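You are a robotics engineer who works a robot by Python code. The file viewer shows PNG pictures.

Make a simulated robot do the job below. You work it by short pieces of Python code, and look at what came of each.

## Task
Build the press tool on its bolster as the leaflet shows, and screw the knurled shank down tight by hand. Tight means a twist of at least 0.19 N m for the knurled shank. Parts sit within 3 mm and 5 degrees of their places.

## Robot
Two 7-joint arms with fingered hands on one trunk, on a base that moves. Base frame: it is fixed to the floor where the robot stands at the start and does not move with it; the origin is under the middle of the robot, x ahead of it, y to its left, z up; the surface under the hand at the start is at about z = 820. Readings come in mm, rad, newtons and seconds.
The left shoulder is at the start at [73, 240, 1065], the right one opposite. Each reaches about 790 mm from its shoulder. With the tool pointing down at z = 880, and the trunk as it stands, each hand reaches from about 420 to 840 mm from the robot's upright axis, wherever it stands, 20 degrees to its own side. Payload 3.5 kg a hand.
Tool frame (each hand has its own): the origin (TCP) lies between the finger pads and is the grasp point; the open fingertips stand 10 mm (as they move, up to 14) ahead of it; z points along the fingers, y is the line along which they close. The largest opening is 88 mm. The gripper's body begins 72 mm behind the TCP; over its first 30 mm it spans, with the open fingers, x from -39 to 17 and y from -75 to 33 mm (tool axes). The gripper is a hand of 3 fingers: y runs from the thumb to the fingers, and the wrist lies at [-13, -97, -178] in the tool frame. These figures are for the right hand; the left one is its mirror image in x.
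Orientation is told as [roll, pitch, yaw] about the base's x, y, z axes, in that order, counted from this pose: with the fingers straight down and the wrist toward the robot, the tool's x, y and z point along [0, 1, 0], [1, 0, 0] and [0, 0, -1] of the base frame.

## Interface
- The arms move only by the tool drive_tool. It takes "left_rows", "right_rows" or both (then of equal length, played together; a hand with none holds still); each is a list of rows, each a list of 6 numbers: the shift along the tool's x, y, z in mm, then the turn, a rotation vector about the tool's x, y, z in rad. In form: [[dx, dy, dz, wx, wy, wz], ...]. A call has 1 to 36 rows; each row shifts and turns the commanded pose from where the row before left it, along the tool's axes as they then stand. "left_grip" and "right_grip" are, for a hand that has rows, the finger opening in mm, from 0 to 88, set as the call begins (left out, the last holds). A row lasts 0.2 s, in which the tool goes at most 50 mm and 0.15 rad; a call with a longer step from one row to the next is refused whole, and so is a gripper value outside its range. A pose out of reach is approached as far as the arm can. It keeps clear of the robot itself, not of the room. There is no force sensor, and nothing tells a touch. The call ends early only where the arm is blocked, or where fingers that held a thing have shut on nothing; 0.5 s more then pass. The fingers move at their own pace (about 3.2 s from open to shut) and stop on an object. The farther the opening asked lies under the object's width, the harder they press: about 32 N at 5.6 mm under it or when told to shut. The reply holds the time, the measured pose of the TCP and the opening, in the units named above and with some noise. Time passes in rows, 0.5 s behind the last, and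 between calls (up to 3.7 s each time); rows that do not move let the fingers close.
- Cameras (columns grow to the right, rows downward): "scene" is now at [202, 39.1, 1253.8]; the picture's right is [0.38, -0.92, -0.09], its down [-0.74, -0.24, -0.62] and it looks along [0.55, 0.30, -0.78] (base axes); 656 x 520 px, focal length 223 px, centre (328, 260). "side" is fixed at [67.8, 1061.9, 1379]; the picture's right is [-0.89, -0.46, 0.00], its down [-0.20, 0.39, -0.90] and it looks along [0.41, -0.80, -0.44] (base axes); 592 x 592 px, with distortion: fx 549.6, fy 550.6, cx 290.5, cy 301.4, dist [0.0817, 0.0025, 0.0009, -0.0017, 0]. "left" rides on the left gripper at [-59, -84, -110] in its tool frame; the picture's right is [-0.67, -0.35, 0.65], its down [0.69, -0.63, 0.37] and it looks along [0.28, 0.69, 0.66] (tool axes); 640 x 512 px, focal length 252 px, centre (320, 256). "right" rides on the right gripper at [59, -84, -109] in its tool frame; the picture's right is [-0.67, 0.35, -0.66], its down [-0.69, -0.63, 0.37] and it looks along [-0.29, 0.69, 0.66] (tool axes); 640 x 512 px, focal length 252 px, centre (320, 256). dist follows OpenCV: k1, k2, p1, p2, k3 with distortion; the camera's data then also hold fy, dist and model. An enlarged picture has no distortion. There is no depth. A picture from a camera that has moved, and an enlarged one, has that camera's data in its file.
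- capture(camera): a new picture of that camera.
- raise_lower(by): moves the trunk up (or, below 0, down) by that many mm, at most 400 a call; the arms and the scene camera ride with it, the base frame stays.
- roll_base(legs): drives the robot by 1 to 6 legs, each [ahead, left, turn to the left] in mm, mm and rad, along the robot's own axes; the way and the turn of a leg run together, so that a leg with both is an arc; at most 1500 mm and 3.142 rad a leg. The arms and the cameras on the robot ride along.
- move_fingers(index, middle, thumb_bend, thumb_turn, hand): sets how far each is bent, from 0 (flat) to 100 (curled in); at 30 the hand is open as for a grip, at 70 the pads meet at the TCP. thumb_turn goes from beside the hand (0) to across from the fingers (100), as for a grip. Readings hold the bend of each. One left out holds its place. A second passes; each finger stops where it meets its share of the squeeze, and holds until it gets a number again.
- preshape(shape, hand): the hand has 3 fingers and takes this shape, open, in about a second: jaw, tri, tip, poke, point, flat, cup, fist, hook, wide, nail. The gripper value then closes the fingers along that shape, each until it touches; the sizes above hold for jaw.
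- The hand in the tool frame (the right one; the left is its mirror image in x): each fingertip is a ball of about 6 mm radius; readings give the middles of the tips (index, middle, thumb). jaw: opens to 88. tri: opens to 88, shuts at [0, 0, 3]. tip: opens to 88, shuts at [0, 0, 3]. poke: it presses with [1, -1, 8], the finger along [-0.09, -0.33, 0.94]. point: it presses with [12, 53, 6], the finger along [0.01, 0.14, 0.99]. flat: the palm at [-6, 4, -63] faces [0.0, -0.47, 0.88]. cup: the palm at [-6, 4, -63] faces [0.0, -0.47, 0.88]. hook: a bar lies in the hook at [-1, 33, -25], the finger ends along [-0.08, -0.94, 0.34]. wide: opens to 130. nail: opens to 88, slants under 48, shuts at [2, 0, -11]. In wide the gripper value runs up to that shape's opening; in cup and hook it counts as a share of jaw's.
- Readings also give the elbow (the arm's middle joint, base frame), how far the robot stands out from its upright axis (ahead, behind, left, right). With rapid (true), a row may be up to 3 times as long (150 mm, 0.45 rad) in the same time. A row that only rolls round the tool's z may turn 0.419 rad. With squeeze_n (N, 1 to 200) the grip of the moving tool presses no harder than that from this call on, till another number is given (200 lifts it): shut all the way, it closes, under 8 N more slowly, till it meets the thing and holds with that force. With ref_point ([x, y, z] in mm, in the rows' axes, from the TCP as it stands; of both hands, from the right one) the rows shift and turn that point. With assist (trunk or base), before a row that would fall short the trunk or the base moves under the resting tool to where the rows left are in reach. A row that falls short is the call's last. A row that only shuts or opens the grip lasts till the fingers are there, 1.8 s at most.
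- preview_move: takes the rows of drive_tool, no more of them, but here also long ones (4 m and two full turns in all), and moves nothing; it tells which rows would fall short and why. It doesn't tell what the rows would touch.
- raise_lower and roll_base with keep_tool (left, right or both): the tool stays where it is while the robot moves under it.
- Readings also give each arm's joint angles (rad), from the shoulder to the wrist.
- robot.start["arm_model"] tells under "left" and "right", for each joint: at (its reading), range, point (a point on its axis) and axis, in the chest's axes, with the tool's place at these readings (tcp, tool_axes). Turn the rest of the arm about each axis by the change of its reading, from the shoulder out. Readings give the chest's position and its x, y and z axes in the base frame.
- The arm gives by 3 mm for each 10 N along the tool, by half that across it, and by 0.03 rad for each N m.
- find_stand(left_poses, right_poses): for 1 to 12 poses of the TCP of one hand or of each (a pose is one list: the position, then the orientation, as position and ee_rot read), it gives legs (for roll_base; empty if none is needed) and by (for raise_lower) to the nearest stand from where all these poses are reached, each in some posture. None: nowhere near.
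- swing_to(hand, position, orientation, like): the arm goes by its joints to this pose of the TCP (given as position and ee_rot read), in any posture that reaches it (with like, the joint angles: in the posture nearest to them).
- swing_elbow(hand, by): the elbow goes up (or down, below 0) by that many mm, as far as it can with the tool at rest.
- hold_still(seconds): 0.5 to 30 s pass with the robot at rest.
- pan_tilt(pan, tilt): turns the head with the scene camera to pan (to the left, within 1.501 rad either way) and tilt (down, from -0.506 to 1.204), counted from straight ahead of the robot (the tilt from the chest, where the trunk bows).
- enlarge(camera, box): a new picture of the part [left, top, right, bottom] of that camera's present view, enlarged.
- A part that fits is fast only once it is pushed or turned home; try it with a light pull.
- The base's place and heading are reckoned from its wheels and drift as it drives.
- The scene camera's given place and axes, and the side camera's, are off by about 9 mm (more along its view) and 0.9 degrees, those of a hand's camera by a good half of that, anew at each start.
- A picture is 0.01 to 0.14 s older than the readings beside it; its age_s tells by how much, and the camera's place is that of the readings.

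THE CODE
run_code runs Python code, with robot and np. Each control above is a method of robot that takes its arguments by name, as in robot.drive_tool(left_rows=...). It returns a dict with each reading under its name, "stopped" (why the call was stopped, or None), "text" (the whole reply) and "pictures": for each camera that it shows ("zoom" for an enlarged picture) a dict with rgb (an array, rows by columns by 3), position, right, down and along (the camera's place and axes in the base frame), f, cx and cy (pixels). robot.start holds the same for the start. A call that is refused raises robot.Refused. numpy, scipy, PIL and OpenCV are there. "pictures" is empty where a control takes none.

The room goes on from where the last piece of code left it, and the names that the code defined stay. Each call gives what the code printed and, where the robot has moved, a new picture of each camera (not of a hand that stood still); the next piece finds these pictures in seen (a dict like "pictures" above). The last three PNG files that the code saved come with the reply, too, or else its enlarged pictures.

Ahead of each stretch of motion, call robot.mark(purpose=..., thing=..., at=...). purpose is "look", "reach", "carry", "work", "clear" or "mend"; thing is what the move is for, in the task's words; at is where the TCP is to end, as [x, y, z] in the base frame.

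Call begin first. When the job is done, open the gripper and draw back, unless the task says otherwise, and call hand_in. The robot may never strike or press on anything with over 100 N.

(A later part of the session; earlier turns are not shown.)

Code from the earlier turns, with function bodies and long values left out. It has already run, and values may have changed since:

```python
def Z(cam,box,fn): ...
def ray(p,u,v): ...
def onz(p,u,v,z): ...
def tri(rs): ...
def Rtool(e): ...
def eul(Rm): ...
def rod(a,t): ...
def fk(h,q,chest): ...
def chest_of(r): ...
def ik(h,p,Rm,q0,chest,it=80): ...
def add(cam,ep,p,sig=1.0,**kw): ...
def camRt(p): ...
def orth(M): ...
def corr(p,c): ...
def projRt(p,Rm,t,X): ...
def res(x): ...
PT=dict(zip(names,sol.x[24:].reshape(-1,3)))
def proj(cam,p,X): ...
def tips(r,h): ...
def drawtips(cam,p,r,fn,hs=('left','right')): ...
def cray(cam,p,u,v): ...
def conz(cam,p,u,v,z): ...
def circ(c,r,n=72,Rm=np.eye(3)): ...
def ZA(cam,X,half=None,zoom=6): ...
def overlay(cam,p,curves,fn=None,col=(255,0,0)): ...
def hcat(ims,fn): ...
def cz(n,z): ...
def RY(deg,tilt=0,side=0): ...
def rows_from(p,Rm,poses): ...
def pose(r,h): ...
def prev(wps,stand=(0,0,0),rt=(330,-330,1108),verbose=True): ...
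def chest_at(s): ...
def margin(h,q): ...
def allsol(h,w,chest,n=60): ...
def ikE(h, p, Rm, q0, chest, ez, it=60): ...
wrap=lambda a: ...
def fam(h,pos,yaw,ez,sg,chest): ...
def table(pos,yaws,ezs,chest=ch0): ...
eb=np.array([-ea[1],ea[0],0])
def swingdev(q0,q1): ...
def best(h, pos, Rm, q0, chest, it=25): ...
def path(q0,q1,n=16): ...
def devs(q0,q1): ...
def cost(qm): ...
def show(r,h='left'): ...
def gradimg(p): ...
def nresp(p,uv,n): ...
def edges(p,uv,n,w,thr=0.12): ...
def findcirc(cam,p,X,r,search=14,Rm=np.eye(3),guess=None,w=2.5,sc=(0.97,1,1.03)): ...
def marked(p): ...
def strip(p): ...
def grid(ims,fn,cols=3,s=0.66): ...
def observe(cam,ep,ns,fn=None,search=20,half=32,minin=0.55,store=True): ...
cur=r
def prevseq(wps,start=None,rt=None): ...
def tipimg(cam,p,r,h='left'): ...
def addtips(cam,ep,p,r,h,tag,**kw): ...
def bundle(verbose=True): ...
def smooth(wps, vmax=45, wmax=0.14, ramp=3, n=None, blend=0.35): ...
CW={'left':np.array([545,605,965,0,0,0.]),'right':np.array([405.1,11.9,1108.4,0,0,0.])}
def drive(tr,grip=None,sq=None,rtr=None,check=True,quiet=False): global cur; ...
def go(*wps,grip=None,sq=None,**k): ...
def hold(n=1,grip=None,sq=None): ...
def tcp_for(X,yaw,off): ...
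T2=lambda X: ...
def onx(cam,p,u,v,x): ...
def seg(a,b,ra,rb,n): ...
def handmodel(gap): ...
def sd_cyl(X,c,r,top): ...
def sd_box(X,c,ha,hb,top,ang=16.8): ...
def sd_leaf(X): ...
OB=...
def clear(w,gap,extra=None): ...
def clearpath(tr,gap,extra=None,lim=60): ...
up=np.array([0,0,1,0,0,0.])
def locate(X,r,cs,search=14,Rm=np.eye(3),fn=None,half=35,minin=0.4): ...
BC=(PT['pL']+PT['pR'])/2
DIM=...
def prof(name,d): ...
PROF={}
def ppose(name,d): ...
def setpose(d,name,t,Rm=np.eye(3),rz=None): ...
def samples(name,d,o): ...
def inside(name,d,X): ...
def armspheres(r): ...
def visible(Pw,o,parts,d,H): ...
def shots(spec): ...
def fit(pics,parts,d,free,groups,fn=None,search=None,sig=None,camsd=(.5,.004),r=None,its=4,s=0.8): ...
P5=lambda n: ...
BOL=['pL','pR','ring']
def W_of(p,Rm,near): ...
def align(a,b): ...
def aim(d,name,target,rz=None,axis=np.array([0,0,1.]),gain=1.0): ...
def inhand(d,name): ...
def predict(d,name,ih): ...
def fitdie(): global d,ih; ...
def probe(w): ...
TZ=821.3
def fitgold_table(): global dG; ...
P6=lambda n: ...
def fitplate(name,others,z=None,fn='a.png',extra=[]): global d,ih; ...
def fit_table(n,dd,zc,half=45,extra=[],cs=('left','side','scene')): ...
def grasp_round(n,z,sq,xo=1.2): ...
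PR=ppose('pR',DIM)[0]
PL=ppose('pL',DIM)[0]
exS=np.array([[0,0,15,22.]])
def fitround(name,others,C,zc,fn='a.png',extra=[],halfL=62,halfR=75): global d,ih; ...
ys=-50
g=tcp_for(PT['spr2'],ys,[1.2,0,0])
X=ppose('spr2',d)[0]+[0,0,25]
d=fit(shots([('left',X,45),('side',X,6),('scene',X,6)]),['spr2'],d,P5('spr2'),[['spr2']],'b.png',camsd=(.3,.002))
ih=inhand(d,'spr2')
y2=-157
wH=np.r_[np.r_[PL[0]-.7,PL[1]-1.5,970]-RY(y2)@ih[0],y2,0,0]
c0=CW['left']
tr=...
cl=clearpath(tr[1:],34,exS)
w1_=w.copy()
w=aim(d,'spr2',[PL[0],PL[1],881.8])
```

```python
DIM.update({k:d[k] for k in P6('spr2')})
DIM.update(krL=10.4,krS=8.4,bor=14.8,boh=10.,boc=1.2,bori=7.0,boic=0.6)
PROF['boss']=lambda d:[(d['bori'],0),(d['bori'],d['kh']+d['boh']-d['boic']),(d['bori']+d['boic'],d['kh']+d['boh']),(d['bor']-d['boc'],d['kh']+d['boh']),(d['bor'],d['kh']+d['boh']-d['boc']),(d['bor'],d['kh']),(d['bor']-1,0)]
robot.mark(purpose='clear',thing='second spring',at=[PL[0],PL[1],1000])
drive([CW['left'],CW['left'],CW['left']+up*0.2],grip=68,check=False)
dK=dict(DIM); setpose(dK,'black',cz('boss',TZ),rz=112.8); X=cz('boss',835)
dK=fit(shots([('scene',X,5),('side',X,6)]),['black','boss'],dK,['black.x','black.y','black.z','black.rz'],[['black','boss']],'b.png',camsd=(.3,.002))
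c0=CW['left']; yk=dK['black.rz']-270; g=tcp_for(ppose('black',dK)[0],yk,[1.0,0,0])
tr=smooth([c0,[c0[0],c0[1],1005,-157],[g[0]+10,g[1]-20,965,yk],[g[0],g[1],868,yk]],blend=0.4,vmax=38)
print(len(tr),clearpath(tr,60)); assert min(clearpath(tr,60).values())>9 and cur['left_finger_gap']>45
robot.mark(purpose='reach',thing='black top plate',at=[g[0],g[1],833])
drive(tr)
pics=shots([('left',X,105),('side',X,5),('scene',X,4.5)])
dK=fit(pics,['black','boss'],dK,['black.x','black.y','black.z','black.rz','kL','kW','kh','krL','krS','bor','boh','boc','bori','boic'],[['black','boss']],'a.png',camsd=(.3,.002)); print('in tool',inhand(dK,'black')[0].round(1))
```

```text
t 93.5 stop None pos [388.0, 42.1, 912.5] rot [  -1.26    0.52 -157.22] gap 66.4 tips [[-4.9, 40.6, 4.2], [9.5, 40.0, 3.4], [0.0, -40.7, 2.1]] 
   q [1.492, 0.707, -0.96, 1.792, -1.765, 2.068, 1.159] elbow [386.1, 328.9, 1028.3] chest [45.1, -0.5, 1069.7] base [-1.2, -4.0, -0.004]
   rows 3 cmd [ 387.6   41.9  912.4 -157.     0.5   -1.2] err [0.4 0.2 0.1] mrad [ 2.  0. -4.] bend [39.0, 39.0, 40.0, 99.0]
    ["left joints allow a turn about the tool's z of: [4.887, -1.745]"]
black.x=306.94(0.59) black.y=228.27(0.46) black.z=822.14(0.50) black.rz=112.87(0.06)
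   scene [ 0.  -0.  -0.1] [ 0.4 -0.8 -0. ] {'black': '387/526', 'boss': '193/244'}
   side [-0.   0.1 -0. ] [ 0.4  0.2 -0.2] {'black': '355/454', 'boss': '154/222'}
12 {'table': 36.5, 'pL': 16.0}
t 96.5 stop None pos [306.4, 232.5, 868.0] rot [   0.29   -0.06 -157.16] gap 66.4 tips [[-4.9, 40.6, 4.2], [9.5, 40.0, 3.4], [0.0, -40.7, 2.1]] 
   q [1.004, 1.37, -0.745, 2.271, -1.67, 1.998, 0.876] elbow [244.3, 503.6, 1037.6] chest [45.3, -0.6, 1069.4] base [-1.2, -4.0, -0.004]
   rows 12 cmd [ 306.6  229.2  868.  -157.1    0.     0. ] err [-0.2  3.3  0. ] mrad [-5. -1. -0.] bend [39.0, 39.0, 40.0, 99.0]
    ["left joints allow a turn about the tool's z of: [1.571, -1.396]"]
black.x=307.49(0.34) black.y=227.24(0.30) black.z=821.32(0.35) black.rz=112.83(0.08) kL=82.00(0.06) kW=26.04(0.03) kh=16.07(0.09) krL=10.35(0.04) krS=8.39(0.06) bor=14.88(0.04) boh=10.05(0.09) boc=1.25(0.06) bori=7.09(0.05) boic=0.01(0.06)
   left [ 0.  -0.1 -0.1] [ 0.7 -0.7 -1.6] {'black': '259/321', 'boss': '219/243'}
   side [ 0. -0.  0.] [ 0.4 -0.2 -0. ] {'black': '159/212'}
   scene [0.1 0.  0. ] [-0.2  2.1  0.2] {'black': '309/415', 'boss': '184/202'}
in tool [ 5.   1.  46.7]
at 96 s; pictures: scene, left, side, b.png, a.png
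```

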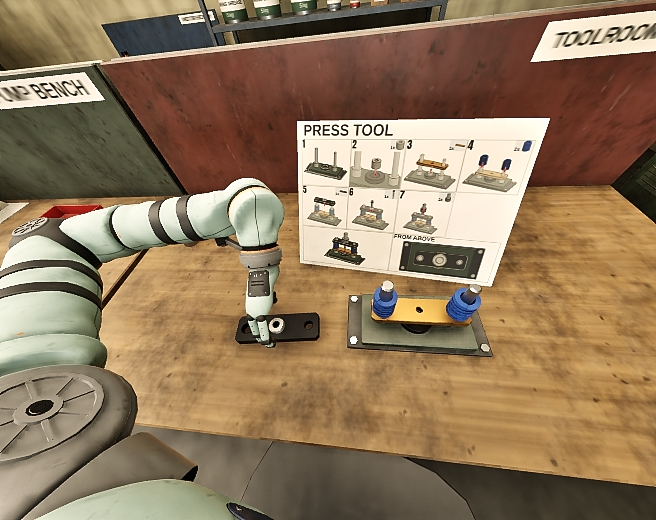

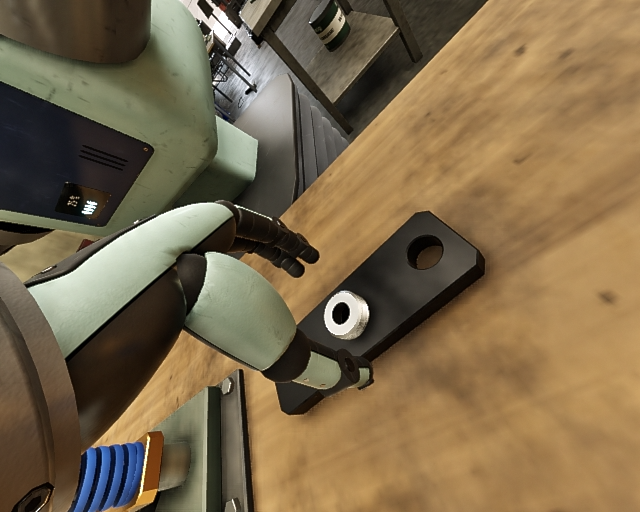

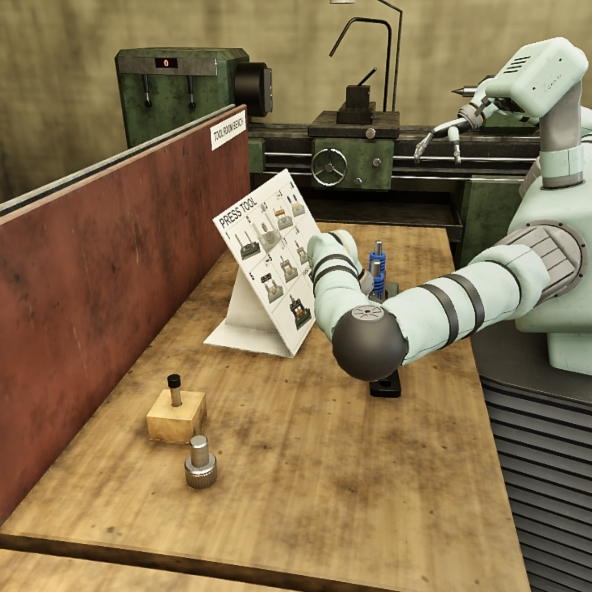

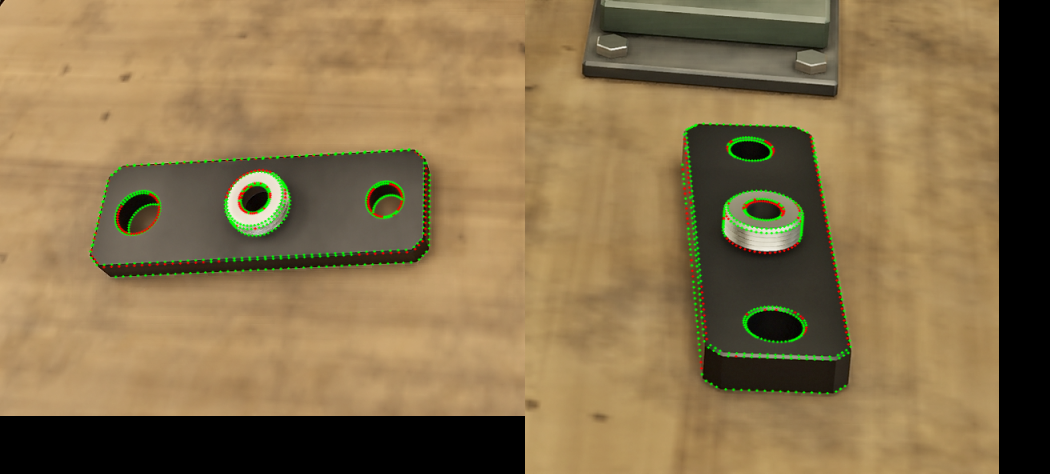

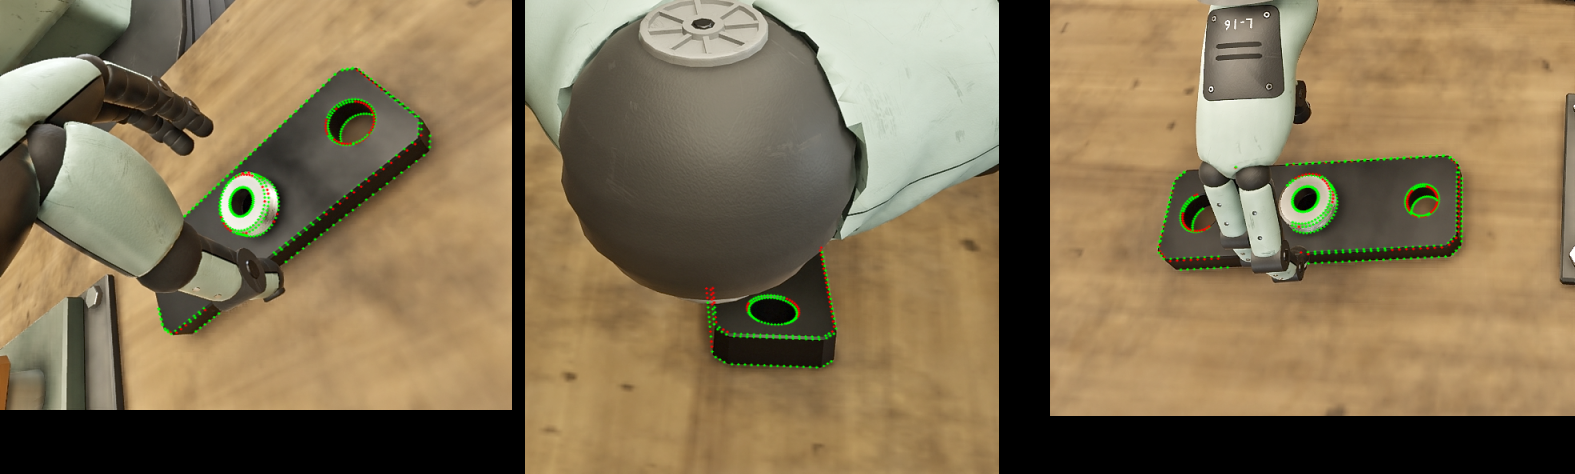

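```python
DIM.update(kL=82.,kW=26.02,kh=16.03,krL=10.38,krS=8.4,bor=14.9,boh=10.,boc=1.25,bori=7.1,boic=0.0); dK.update({k:v for k,v in DIM.items()})
P,Rm=pose(cur,'left'); err=P-CW['left'][:3]; g=tcp_for(ppose('black',dK)[0],yk,[1.6,0,0])
go([g[0],g[1]-1.0,833.3,yk],vmax=11,ramp=2); print(inhand(dK,'black')[0])
hold(1,grip=0,sq=32)
pics=shots([('left',X,105),('side',X,5),('scene',X,4.5)])
d=fit(pics,['black','boss'],dK,P6('black'),[['black','boss']],None,camsd=(.3,.002)); ih=inhand(d,'black'); print(ih[0])
assert cur['left_finger_gap']>35
robot.mark(purpose='carry',thing='black top plate',at=[BC[0],BC[1],938])
go(CW['left']+up*28,vmax=11,ramp=2)
d=predict(d,'black',ih); X=ppose('black',d)[0]+[0,0,12]; pics=shots([('left',X,105),('side',X,5),('scene',X,4.3)])
d=fit(pics,['black','boss'],d,P6('black'),[['black','boss']],'a.png',camsd=(.3,.002),search=[4]); ih=inhand(d,'black'); print(ih[0])
```

```text
t 97.7 stop None pos [307.3, 230.4, 832.4] rot [   0.29   -0.06 -157.16] gap 66.4 tips [[-4.9, 40.6, 4.2], [9.5, 40.0, 3.4], [0.0, -40.7, 2.1]] 
   q [0.953, 1.33, -0.805, 2.25, -1.744, 1.941, 0.873] elbow [243.8, 498.2, 1021.6] chest [45.2, -0.6, 1069.4] base [-1.2, -4.0, -0.004]
   rows 5 cmd [ 306.9  227.7  833.3 -157.1    0.     0. ] err [ 0.4  2.7 -0.9] mrad [-5. -1. -0.] bend [39.0, 39.0, 40.0, 99.0]
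    ["left joints allow a turn about the tool's z of: [1.745, -1.396]"]
[ 2.928  1.035 11.098]
t 99.2 stop None pos [307.1, 230.8, 832.2] rot [   0.29    0.06 -157.16] gap 40.8 tips [[-3.5, 29.9, 2.9], [8.9, 29.2, 3.0], [-0.2, -28.0, 3.0]] 
   q [0.951, 1.332, -0.805, 2.251, -1.745, 1.939, 0.873] elbow [242.4, 499.9, 1022.0] chest [45.3, -0.4, 1069.4] base [-1.2, -4.0, -0.004]
   rows 1 cmd [ 306.9  227.7  833.3 -157.1    0.     0. ] err [ 0.2  3.1 -1.1] mrad [-4. -3. -0.] bend [48.0, 48.0, 55.0, 100.0]
    ["left joints allow a turn about the tool's z of: [1.745, -1.396]"]
black.x=307.17(0.36) black.y=226.65(0.34) black.z=821.76(0.30) black.rx=-0.17(0.11) black.ry=0.03(0.12) black.rz=112.75(0.08)
   left [ 0.2 -0.  -0.1] [-0.1 -0.1 -0.5] {'black': '268/343', 'boss': '196/215'}
   side [ 0. -0.  0.] [0.8 0.1 0.1] {'black': '75/106'}
   scene [ 0.2  0.  -0.1] [-0.6  2.5 -0.2] {'black': '347/463', 'boss': '75/84'}
[ 3.796  1.552 10.456]
t 101.2 stop None pos [308.2, 229.1, 861.5] rot [   0.17    0.06 -157.16] gap 38.2 tips [[-2.3, 29.5, 3.6], [9.8, 29.8, 2.6], [-0.3, -28.3, 3.0]] 
   q [0.983, 1.342, -0.735, 2.269, -1.703, 2.007, 0.887] elbow [247.5, 498.9, 1028.6] chest [44.9, 0.8, 1070.7] base [-1.2, -4.0, -0.004]
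   rows 5 cmd [ 306.9  227.7  861.3 -157.1    0.     0. ] err [1.3 1.4 0.2] mrad [-2. -2. -0.] bend [48.0, 48.0, 55.0, 100.0]
    ["left joints allow a turn about the tool's z of: [1.745, -1.396]"]
black.x=307.68(0.36) black.y=224.92(0.33) black.z=848.93(0.29) black.rx=1.73(0.11) black.ry=1.30(0.13) black.rz=113.45(0.09)
   left [ 0.1 -0.  -0.2] [ 1.  -0.7  0.2] {'black': '264/342', 'boss': '200/218'}
   side [ 0. -0. -0.] [ 0.5  0.5 -0.2] {'black': '23/36'}
   scene [ 0.2  0.1 -0.1] [-1.1  2.2 -1.4] {'black': '353/461', 'boss': '89/103'}
[ 3.617  2.114 12.575]
at 101 s; pictures: scene, left, side, a.png
```

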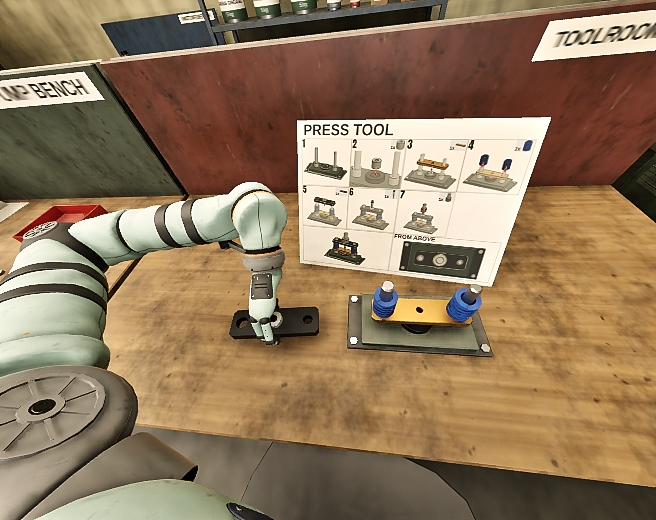

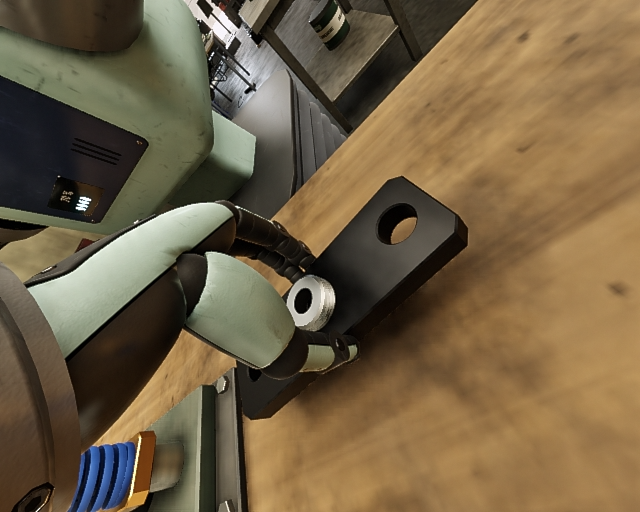

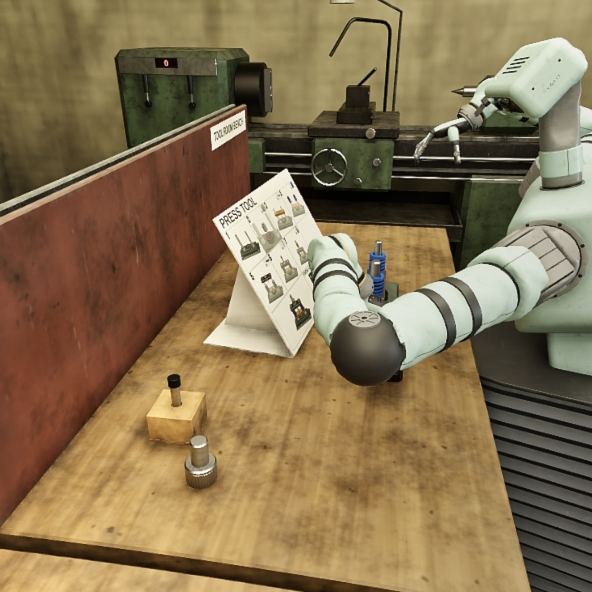

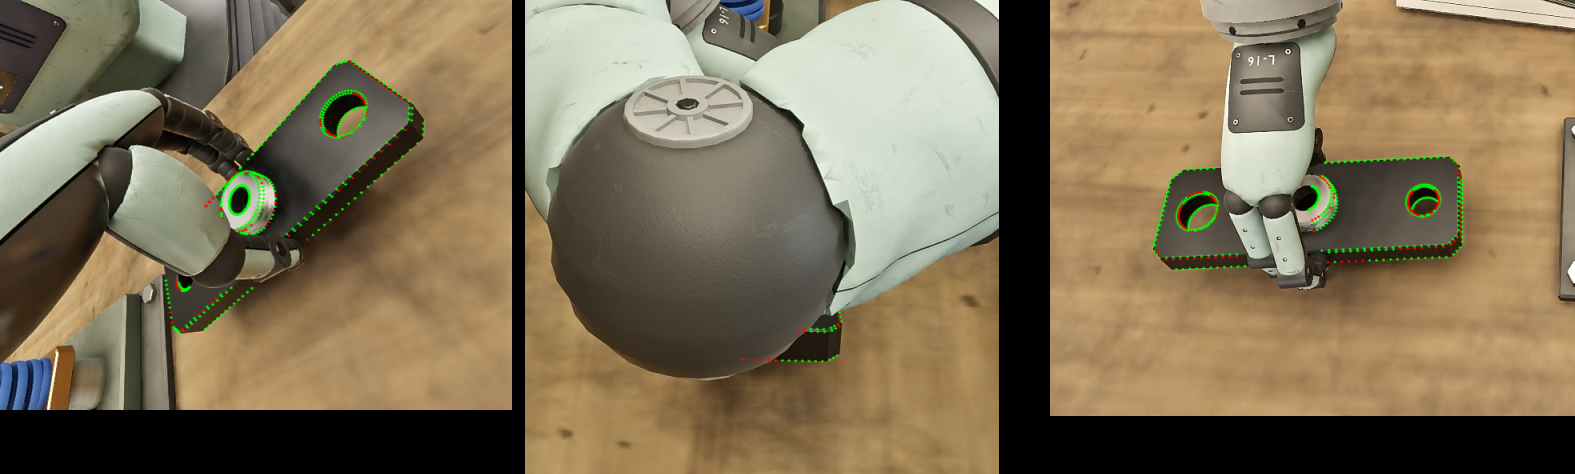

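```python
wH=aim(d,'black',[BC[0],BC[1],973],rz=106.9); c0=CW['left']; exK=np.array([[x+3,y,4,9.] for x in np.linspace(-80,80,11) for y in(-20,0,20)])
tr=smooth([c0,np.r_[c0[0]+10,c0[1]-15,1012,(c0[3:]+wH[3:])/2],np.r_[wH[:2],1015,wH[3:]],wH],blend=0.4,vmax=32)
print(wH,len(tr),clearpath(tr,48,exK)); assert min(clearpath(tr,48,exK).values())>7
drive(tr)
OTH=['die','gold','spr1','spr2']
fitplate('black',OTH)
```

```text
[ 407.48   -12.445  985.255 -163.676    0.524    2.103] 16 {'table': 35.4, 'pL': 10.0, 'pR': 14.7}
t 105.5 stop None pos [406.9, -11.7, 985.7] rot [   2.06    0.69 -164.04] gap 38.1 tips [[-2.3, 29.5, 3.6], [9.8, 29.8, 2.6], [1.0, -28.4, 2.1]] 
   q [1.707, 0.56, -0.939, 1.56, -1.745, 2.206, 0.997] elbow [405.6, 269.4, 1074.8] chest [46.2, -0.7, 1070.7] base [-1.2, -4.0, -0.004]
   rows 16 cmd [ 407.5  -12.4  985.3 -163.7    0.5    2.1] err [-0.6  0.7  0.4] mrad [ 1. -3. -6.] bend [48.0, 48.0, 56.0, 100.0]
    ["left joints allow a turn about the tool's z of: [4.712, -1.92]"]
black.x=407.20(0.05) black.y=-14.24(0.05) black.z=973.22(0.07) black.rx=0.12(0.04) black.ry=0.22(0.07) black.rz=105.72(0.03)
   left [ 0.9  0.3 -0.9] [ 1.3  1.5 -2.4] {'pL': '2/4', 'pR': '7/7', 'ring': '44/55', 'die': '22/28', 'gold': '214/274', 'spr1': '66/69', 'spr2': '75/86', 'black': '295/345', 'boss': '191/224'}
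   scene [ 0.3 -0.6 -0. ] [-1.7 -1.1  0.1] {'pL': '10/16', 'pR': '13/15', 'ring': '52/60', 'die': '20/25', 'gold': '255/340', 'spr1': '64/84', 'spr2': '89/105', 'black': '290/359', 'boss': '83/107'}
   scene [ 0.3 -0.6 -0. ] [-1.7 -1.1  0.1] {'pL': '4/8', 'pR': '13/15', 'ring': '49/60', 'die': '19/25', 'gold': '210/275', 'spr1': '71/84', 'spr2': '43/55', 'black': '316/372', 'boss': '84/107'}
   right [-0.3 -0.2 -0. ] [ 0.2  1.9 -0.2] {'pL': '14/24', 'pR': '56/61', 'ring': '42/61', 'gold': '250/329', 'spr1': '105/127', 'spr2': '83/102', 'black': '269/303', 'boss': '215/234'}
holes off [array([  0.22,   1.84, 973.41]), array([ -2.23,   1.12, 973.03])] inhand [ 2.07  0.56 12.56]
at 106 s; pictures: scene, left, side, a.png
```

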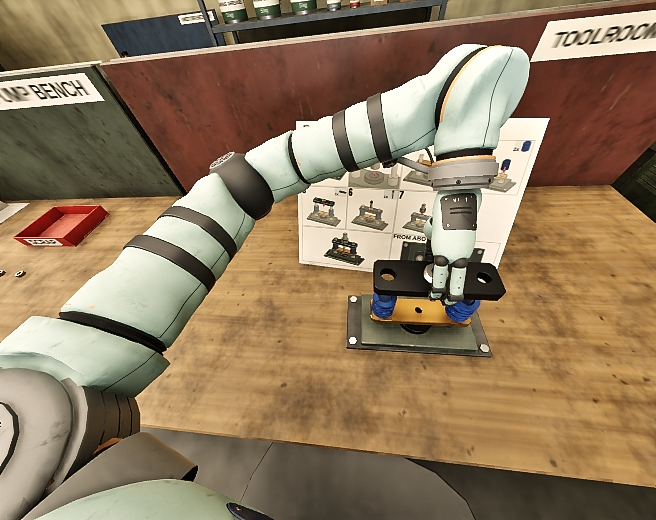

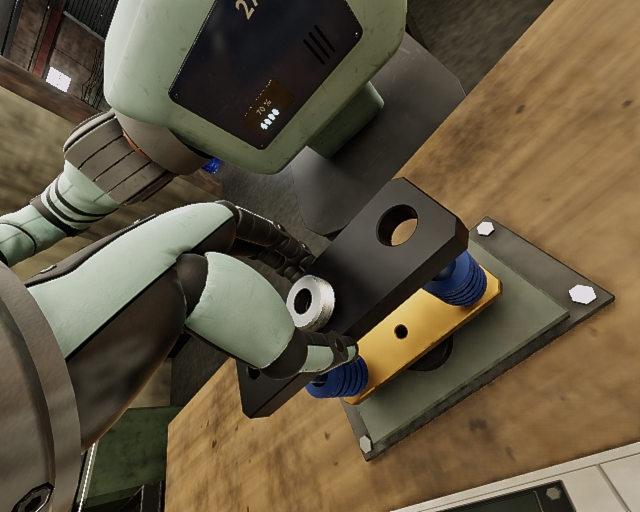

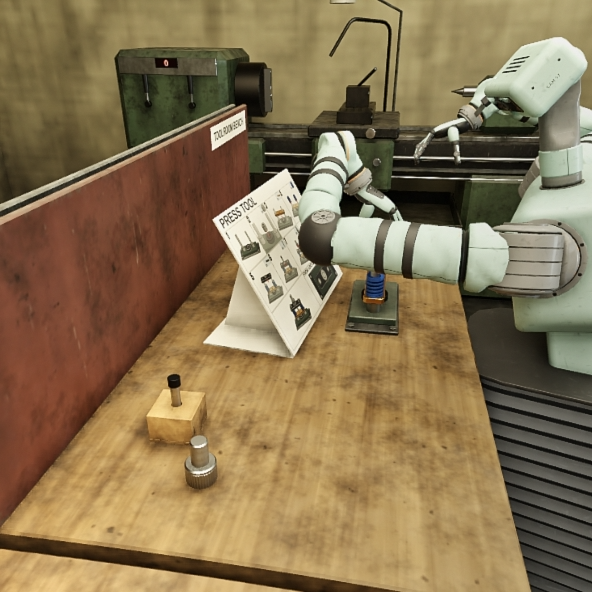

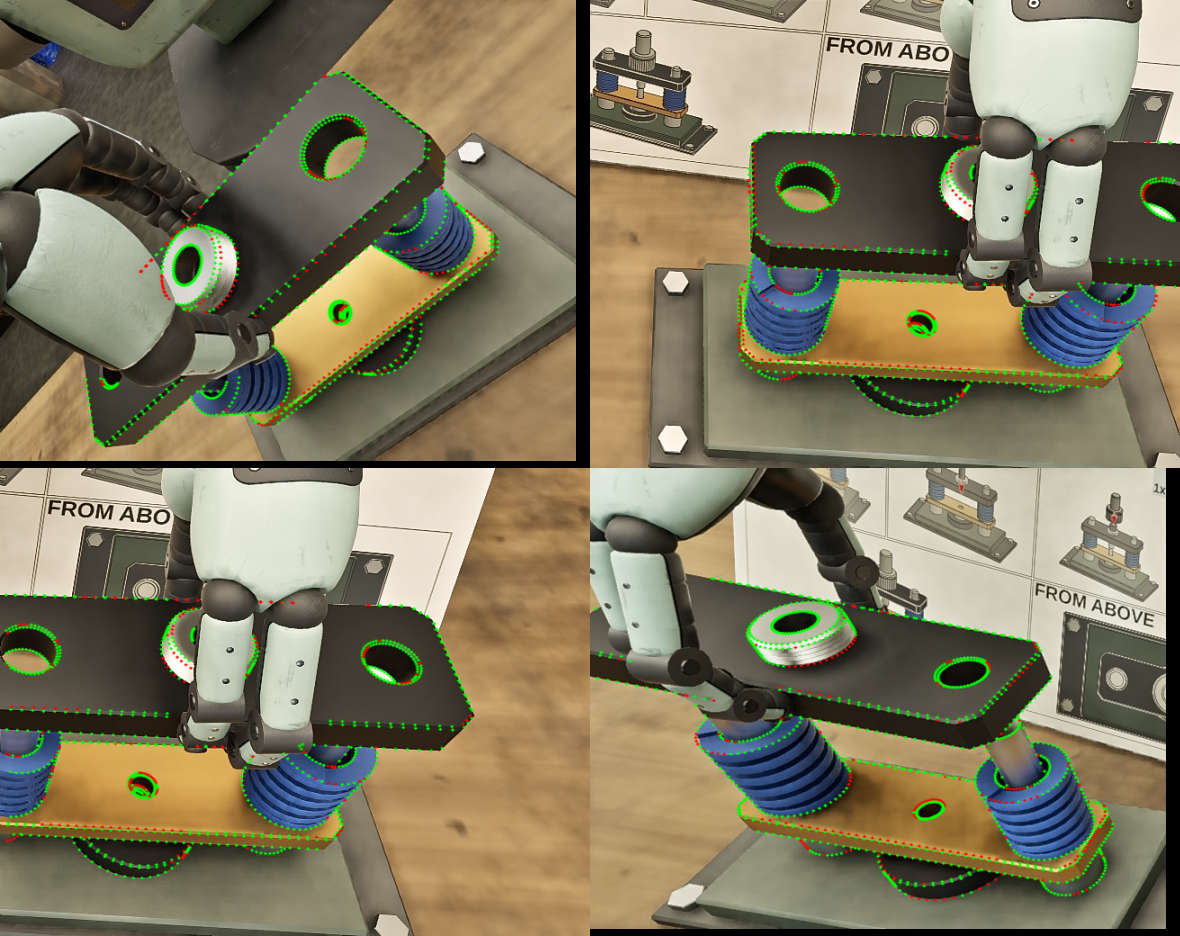

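```python
w=aim(d,'black',[BC[0],BC[1],960.3],rz=106.9); go(w,vmax=5,ramp=1); fitplate('black',OTH,fn=None)
t,Rp=ppose('black',d); assert max(np.linalg.norm(((t+Rp[:,0]*s*62)-ppose(n,d)[0])[:2]) for s,n in((1,'pL'),(-1,'pR')))<2
w=aim(d,'black',[BC[0],BC[1],944],rz=106.9); w1_=w.copy(); w1_[2]=CW['left'][2]-3
drive(np.linspace(w1_,w,5)); fitplate('black',OTH,fn='b.png')
assert abs(d['black.z']-944)<1.8 and abs(d['black.rx'])<1.2 and abs(d['black.ry'])<2
w=aim(d,'black',[BC[0],BC[1],925.8]); go(w,vmax=5,ramp=1); fitplate('black',OTH)
```

```text
t 106.8 stop None pos [408.1, -12.3, 971.3] rot [   2.18    0.57 -162.43] gap 37.9 tips [[-4.8, 30.2, 3.2], [9.8, 29.8, 2.6], [1.9, -27.3, 2.7]] 
   q [1.676, 0.555, -0.942, 1.569, -1.756, 2.173, 1.026] elbow [403.3, 273.5, 1068.4] chest [46.2, -0.7, 1070.7] base [-1.2, -4.0, -0.004]
   rows 4 cmd [ 408.4  -13.9  972.3 -162.5    0.7    2.3] err [-0.3  1.6 -1. ] mrad [1. 3. 1.] bend [48.0, 48.0, 55.0, 100.0]
    ["left joints allow a turn about the tool's z of: [4.712, -1.745]"]
black.x=409.18(0.05) black.y=-14.88(0.05) black.z=959.34(0.06) black.rx=-0.23(0.04) black.ry=-0.04(0.07) black.rz=106.87(0.03)
   left [ 0.3 -0.  -0.3] [ 1.4 -0.6 -1.4] {'pL': '29/44', 'pR': '5/5', 'ring': '41/55', 'die': '16/27', 'gold': '205/273', 'spr1': '40/43', 'spr2': '46/53', 'black': '310/356', 'boss': '182/207'}
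   scene [ 0.3 -0.3  0.2] [-1.5 -0.8 -0.1] {'pL': '34/46', 'pR': '14/16', 'ring': '50/60', 'die': '16/25', 'gold': '218/302', 'spr1': '54/67', 'spr2': '61/87', 'black': '292/367', 'boss': '90/111'}
   scene [ 0.3 -0.3  0.2] [-1.5 -0.8 -0.1] {'pL': '33/42', 'pR': '13/16', 'ring': '48/60', 'die': '22/25', 'gold': '178/242', 'spr1': '57/67', 'spr2': '40/54', 'black': '329/393', 'boss': '92/111'}
   right [-0.2 -0.4  0. ] [ 0.1  2.  -0.4] {'pL': '12/21', 'pR': '36/40', 'ring': '44/61', 'gold': '253/329', 'spr1': '101/125', 'spr2': '64/84', 'black': '266/310', 'boss': '208/234'}
holes off [array([  1.02,   0.85, 959.09]), array([  0.95,   0.83, 959.6 ])] inhand [ 2.33 -0.13 12.06]
t 108.0 stop None pos [407.6, -14.0, 956.7] rot [   2.18    0.57 -162.43] gap 37.9 tips [[-4.8, 30.2, 3.2], [9.8, 29.8, 2.6], [1.9, -27.3, 2.7]] 
   q [1.648, 0.55, -0.955, 1.58, -1.768, 2.149, 1.031] elbow [404.2, 271.9, 1058.3] chest [46.2, -0.7, 1070.7] base [-1.2, -4.0, -0.004]
   rows 5 cmd [ 407.4  -14.8  957.  -162.5    0.7    2. ] err [ 0.2  0.8 -0.3] mrad [-3.  2.  0.] bend [48.0, 48.0, 55.0, 100.0]
    ["left joints allow a turn about the tool's z of: [4.712, -1.745]"]
black.x=408.36(0.04) black.y=-15.73(0.03) black.z=943.93(0.04) black.rx=0.01(0.04) black.ry=0.07(0.07) black.rz=106.95(0.03)
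   left [-0.3 -0.1  0.6] [ 1.3 -0.8 -2.6] {'pL': '76/83', 'pR': '11/13', 'ring': '41/55', 'die': '18/26', 'gold': '185/247', 'spr1': '27/32', 'spr2': '30/36', 'black': '279/332', 'boss': '186/219'}
   scene [0.4 0.1 0.1] [-0.5 -1.  -0.5] {'pL': '70/88', 'pR': '75/85', 'ring': '51/60', 'die': '21/25', 'gold': '205/302', 'spr1': '31/38', 'spr2': '43/53', 'black': '289/366', 'boss': '84/108'}
   scene [0.4 0.1 0.1] [-0.5 -1.  -0.5] {'pL': '68/87', 'pR': '76/85', 'ring': '47/60', 'die': '23/25', 'gold': '181/247', 'spr1': '31/38', 'spr2': '22/31', 'black': '297/370', 'boss': '89/108'}
   right [-0.4 -0.3  0.5] [ 0.5  1.6 -0.9] {'pL': '14/19', 'pR': '93/101', 'ring': '44/61', 'gold': '231/292', 'spr1': '78/96', 'spr2': '37/50', 'black': '265/309', 'boss': '207/236'}
holes off [array([  0.12,  -0.02, 943.96]), array([  0.21,   0.01, 943.9 ])] inhand [ 1.4  -0.08 12.83]
t 109.3 stop None pos [407.3, -13.3, 938.6] rot [   2.23    0.4  -162.66] gap 37.9 tips [[-5.2, 29.5, 3.1], [9.8, 29.8, 2.6], [0.0, -28.6, 3.2]] 
   q [1.616, 0.548, -0.97, 1.59, -1.78, 2.121, 1.028] elbow [404.0, 275.9, 1048.9] chest [46.1, -0.9, 1070.8] base [-1.2, -4.0, -0.004]
   rows 5 cmd [ 407.2  -14.8  938.9 -162.5    0.8    2.1] err [ 0.1  1.5 -0.3] mrad [-5.  6. -4.] bend [48.0, 48.0, 55.0, 100.0]
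    ["left joints allow a turn about the tool's z of: [4.712, -1.745]"]
black.x=408.07(0.03) black.y=-15.45(0.03) black.z=927.00(0.04) black.rx=-0.04(0.04) black.ry=0.08(0.07) black.rz=107.13(0.03)
   left [ 1.4 -0.1 -1.1] [-2.3  2.8 -2.9] {'pL': '102/109', 'pR': '39/42', 'ring': '46/56', 'die': '3/7', 'gold': '156/179', 'spr1': '14/17', 'spr2': '13/20', 'black': '230/282', 'boss': '183/213'}
   scene [0.6 0.1 0.3] [-0.7 -1.4 -0.3] {'pL': '95/114', 'pR': '91/105', 'ring': '51/60', 'die': '2/9', 'gold': '156/211', 'spr1': '20/21', 'spr2': '27/29', 'black': '226/306', 'boss': '72/99'}
   scene [0.6 0.1 0.3] [-0.7 -1.4 -0.3] {'pL': '93/114', 'pR': '97/112', 'ring': '52/60', 'die': '2/9', 'gold': '132/167', 'spr1': '20/21', 'spr2': '24/29', 'black': '251/343', 'boss': '78/99'}
   right [-0.3 -0.1  0.4] [ 1.1  1.6 -0.9] {'pL': '26/35', 'pR': '116/127', 'ring': '49/61', 'gold': '215/270', 'spr1': '37/44', 'spr2': '25/26', 'black': '225/276', 'boss': '213/236'}
holes off [array([ -0.36,   0.2 , 926.99]), array([  0.11,   0.35, 927.01])] inhand [ 1.83 -0.01 11.68]
at 109 s; pictures: scene, left, side, b.png, a.png
```

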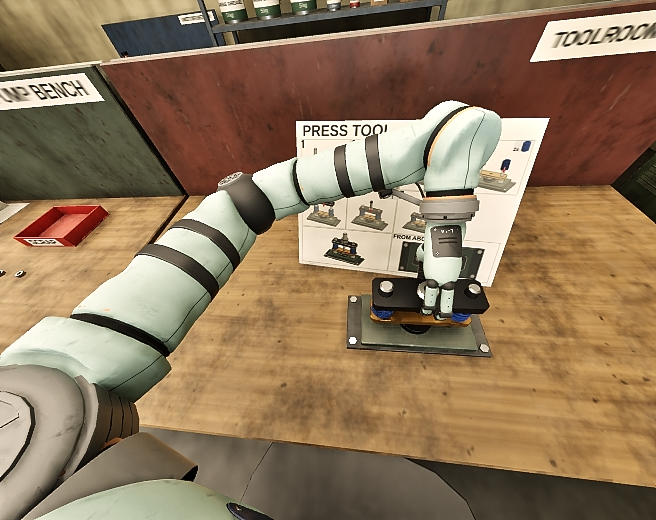

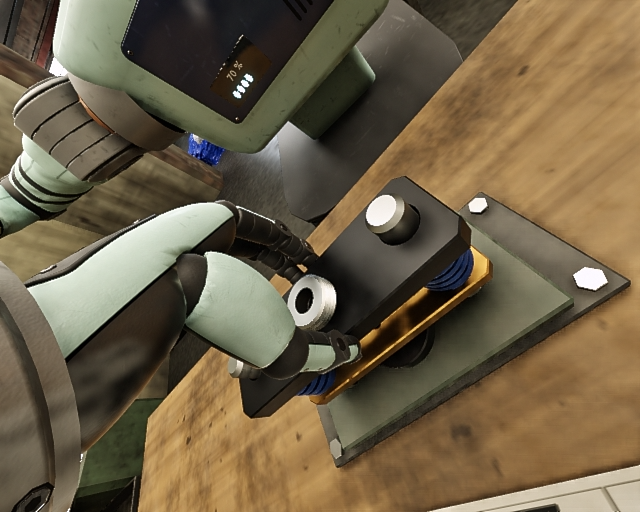

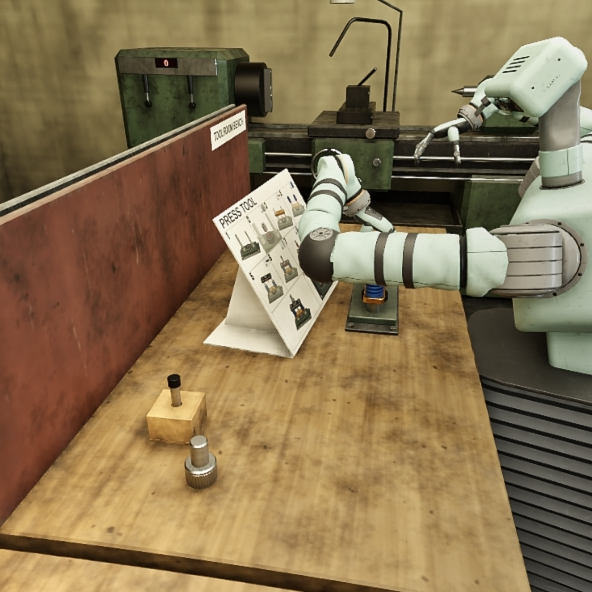

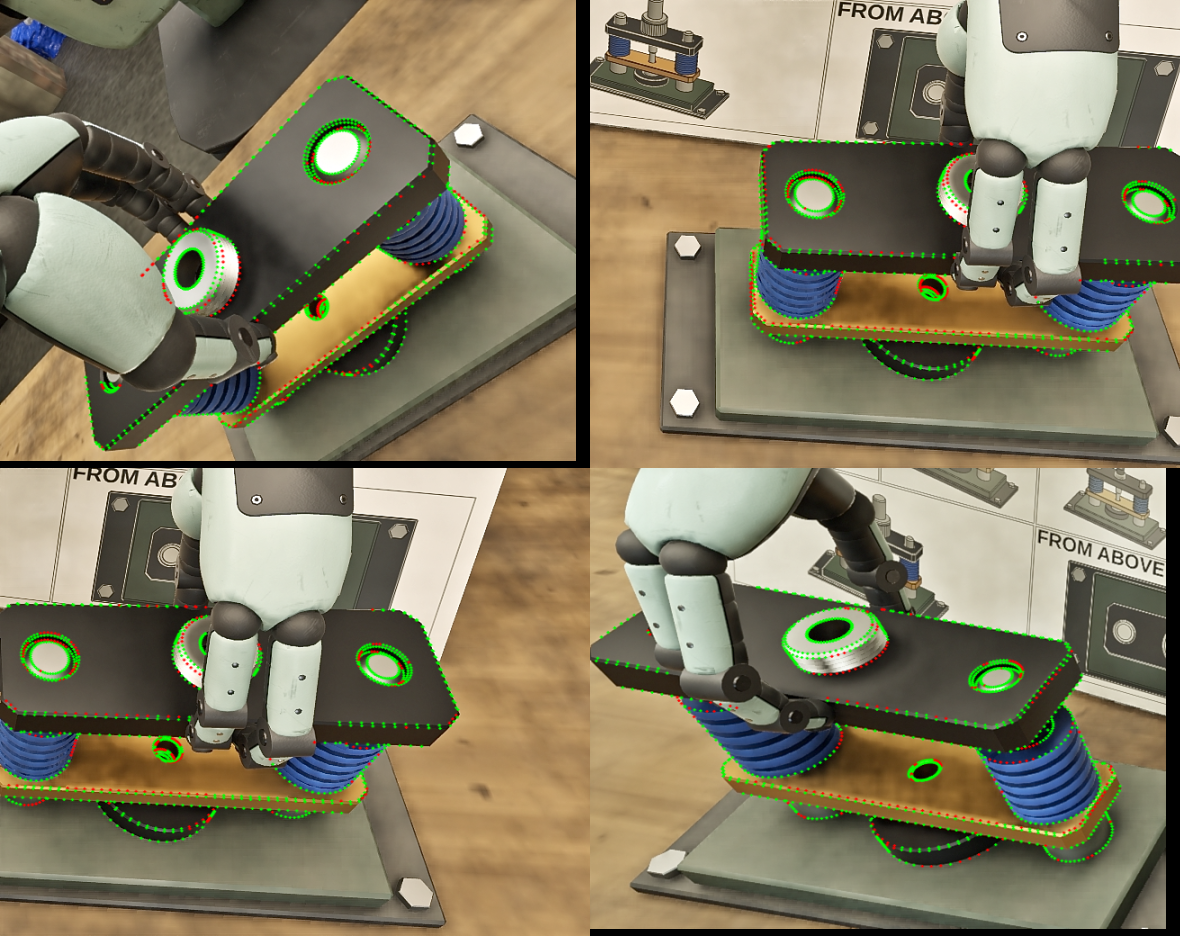

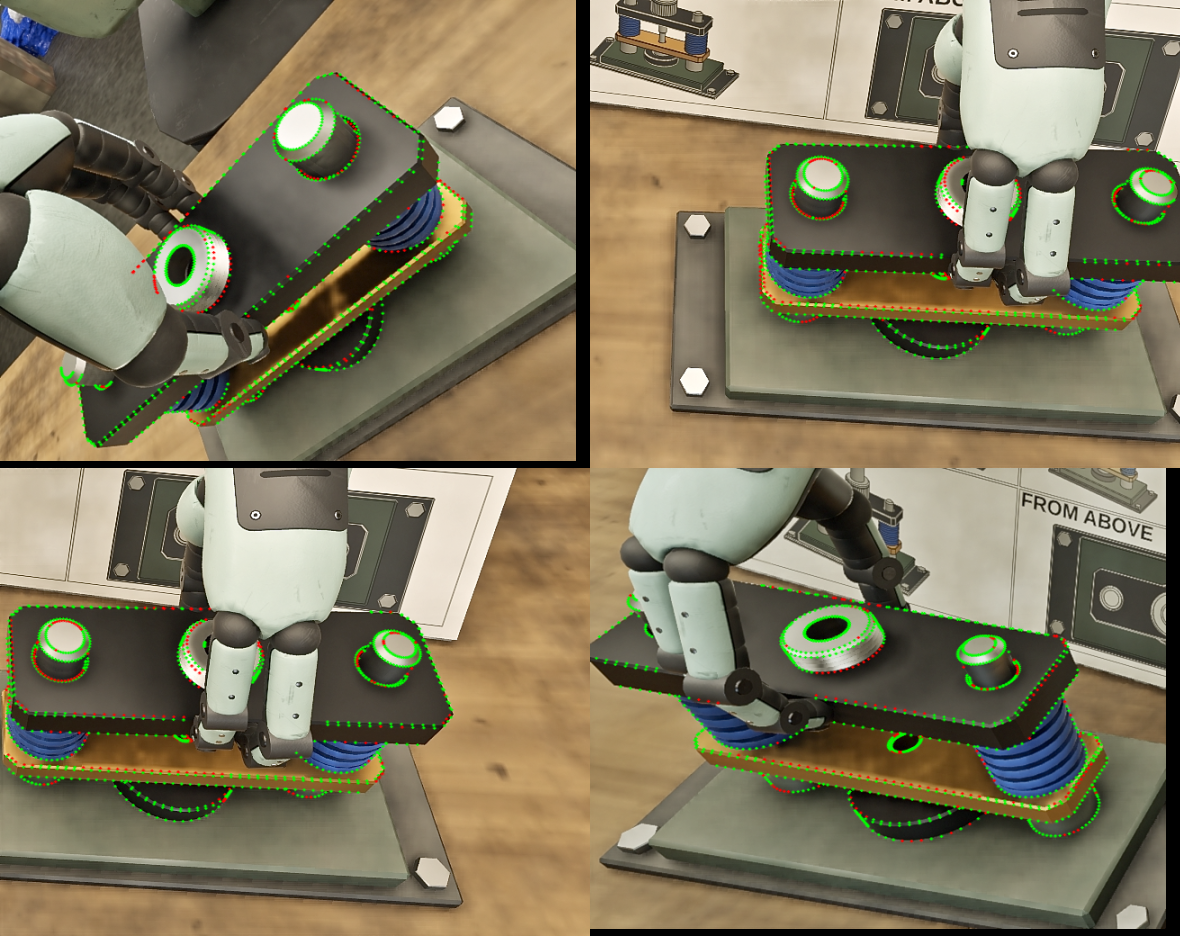

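```python
robot.mark(purpose='clear',thing='black top plate',at=[BC[0],BC[1],990])
hold(1,grip=62)
X=np.r_[BC[:2],935]
d=fit(shots([('left',X+eb*30,85),('scene',X,3.6),('right',X-[0,0,15],100)]),BOL+OTH+['black','boss'],d,P6('black'),[BOL+OTH,['black','boss']],None)
DIM.update({k:d[k] for k in P6('black')})
c0=CW['left']; yp=-45; g=tcp_for(PT['punch'],yp,[1.5,0,0])
tr=smooth([c0,[c0[0],c0[1],1015,-162],[460,330,1010,-85],[g[0],g[1],985,yp],[g[0],g[1],938,yp]],blend=0.4)
print(len(tr),clearpath(tr,56)); assert min(clearpath(tr,56).values())>9
robot.mark(purpose='reach',thing='punch',at=[g[0],g[1],914])
assert tr[1,2]>960
drive(tr[:2],quiet=True); drive(tr[2:],grip=36)
DIM.update(phr=9.6,phh=13.5,phc=0.6,pbr=6.85,pbl=62.,ptr=4.8,ptl=66.,pl=93.)
PROF['punch']=lambda d:[(0,0),(d['phr']-d['phc'],0),(d['phr'],-d['phc']),(d['phr'],-d['phh']),(d['pbr'],-d['phh']),(d['pbr'],-44),(0,-44)]
d=dict(DIM); setpose(d,'punch',PT['punch']); d=fit_table('punch',d,-20,half=40,extra=['punch.rx','punch.ry','phr','phh','phc','pbr'])
```

```text
t 110.8 stop None pos [407.3, -12.7, 938.2] rot [   2.18    0.92 -162.55] gap 64.1 tips [[-6.6, 37.3, 3.9], [10.2, 36.8, 3.2], [0.2, -38.5, 2.7]] 
   q [1.618, 0.548, -0.976, 1.592, -1.784, 2.119, 1.03] elbow [405.4, 274.4, 1051.1] chest [43.4, -1.7, 1070.5] base [-1.2, -4.0, -0.004]
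   rows 1 cmd [ 407.2  -14.8  938.9 -162.5    0.8    2.1] err [ 0.1  2.1 -0.7] mrad [-1. -2. -2.] bend [41.0, 41.0, 42.0, 99.0]
    ["left joints allow a turn about the tool's z of: [4.712, -1.745]"]
black.x=408.10(0.04) black.y=-15.47(0.04) black.z=927.00(0.04) black.rx=-0.01(0.05) black.ry=0.02(0.09) black.rz=107.13(0.04)
   left [ 1.1 -0.4  0.4] [-0.1  2.6 -5.2] {'pL': '101/108', 'pR': '5/5', 'ring': '42/56', 'die': '1/6', 'gold': '114/136', 'spr1': '5/5', 'spr2': '15/20', 'black': '211/256', 'boss': '195/241'}
   scene [0.4 0.1 0.2] [-0.7 -0.8 -0.2] {'pL': '93/114', 'pR': '98/112', 'ring': '53/60', 'die': '5/10', 'gold': '145/203', 'spr1': '18/18', 'spr2': '26/30', 'black': '246/351', 'boss': '78/98'}
   right [-0.4 -0.1  0.4] [ 1.3  1.6 -0.9] {'pL': '17/22', 'pR': '116/127', 'ring': '48/61', 'gold': '213/270', 'spr1': '39/44', 'spr2': '11/12', 'black': '219/282', 'boss': '213/236'}
20 {'punch': 22.8, 'block': 58.5, 'pL': 43.7, 'pR': 49.7}
    ["left joints allow a turn about the tool's z of: [4.712, -1.745]"]
t 116.6 stop None pos [541.9, 526.0, 937.1] rot [ -0.17  -0.06 -45.03] gap 36.2 tips [[-5.2, 24.0, 3.3], [9.8, 23.9, 3.5], [0.2, -25.1, 3.0]] 
   q [0.878, 1.492, -0.372, 1.089, -1.663, 1.676, 1.651] elbow [211.1, 518.4, 1066.3] chest [43.8, -0.1, 1071.1] base [-1.2, -4.0, -0.004]
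   rows 18 cmd [540.6 526.1 938.  -45.    0.    0. ] err [ 1.3 -0.1 -0.9] mrad [-3.  1. -1.] bend [54.0, 54.0, 53.0, 100.0]
    ["left joints allow a turn about the tool's z of: [0.524, -0.873]"]
punch.x=540.91(0.48) punch.y=527.88(0.41) punch.z=917.17(0.48) punch.rx=0.06(0.11) punch.ry=0.02(0.13) phr=9.45(0.03) phh=12.93(0.07) phc=-0.02(0.03) pbr=6.97(0.03)
   left [-0.  -0.1 -0. ] [ 0.6 -0.4  0. ] {'punch': '153/173'}
   side [0. 0. 0.] [-1.1  0.2 -0.3] {'punch': '128/155'}
   scene [-0.1  0.   0. ] [-1.  -0.7 -0.7] {'punch': '173/199'}
in tool [ 0.7 -2.  19.9]
at 117 s; pictures: scene, left, side, a.png
```

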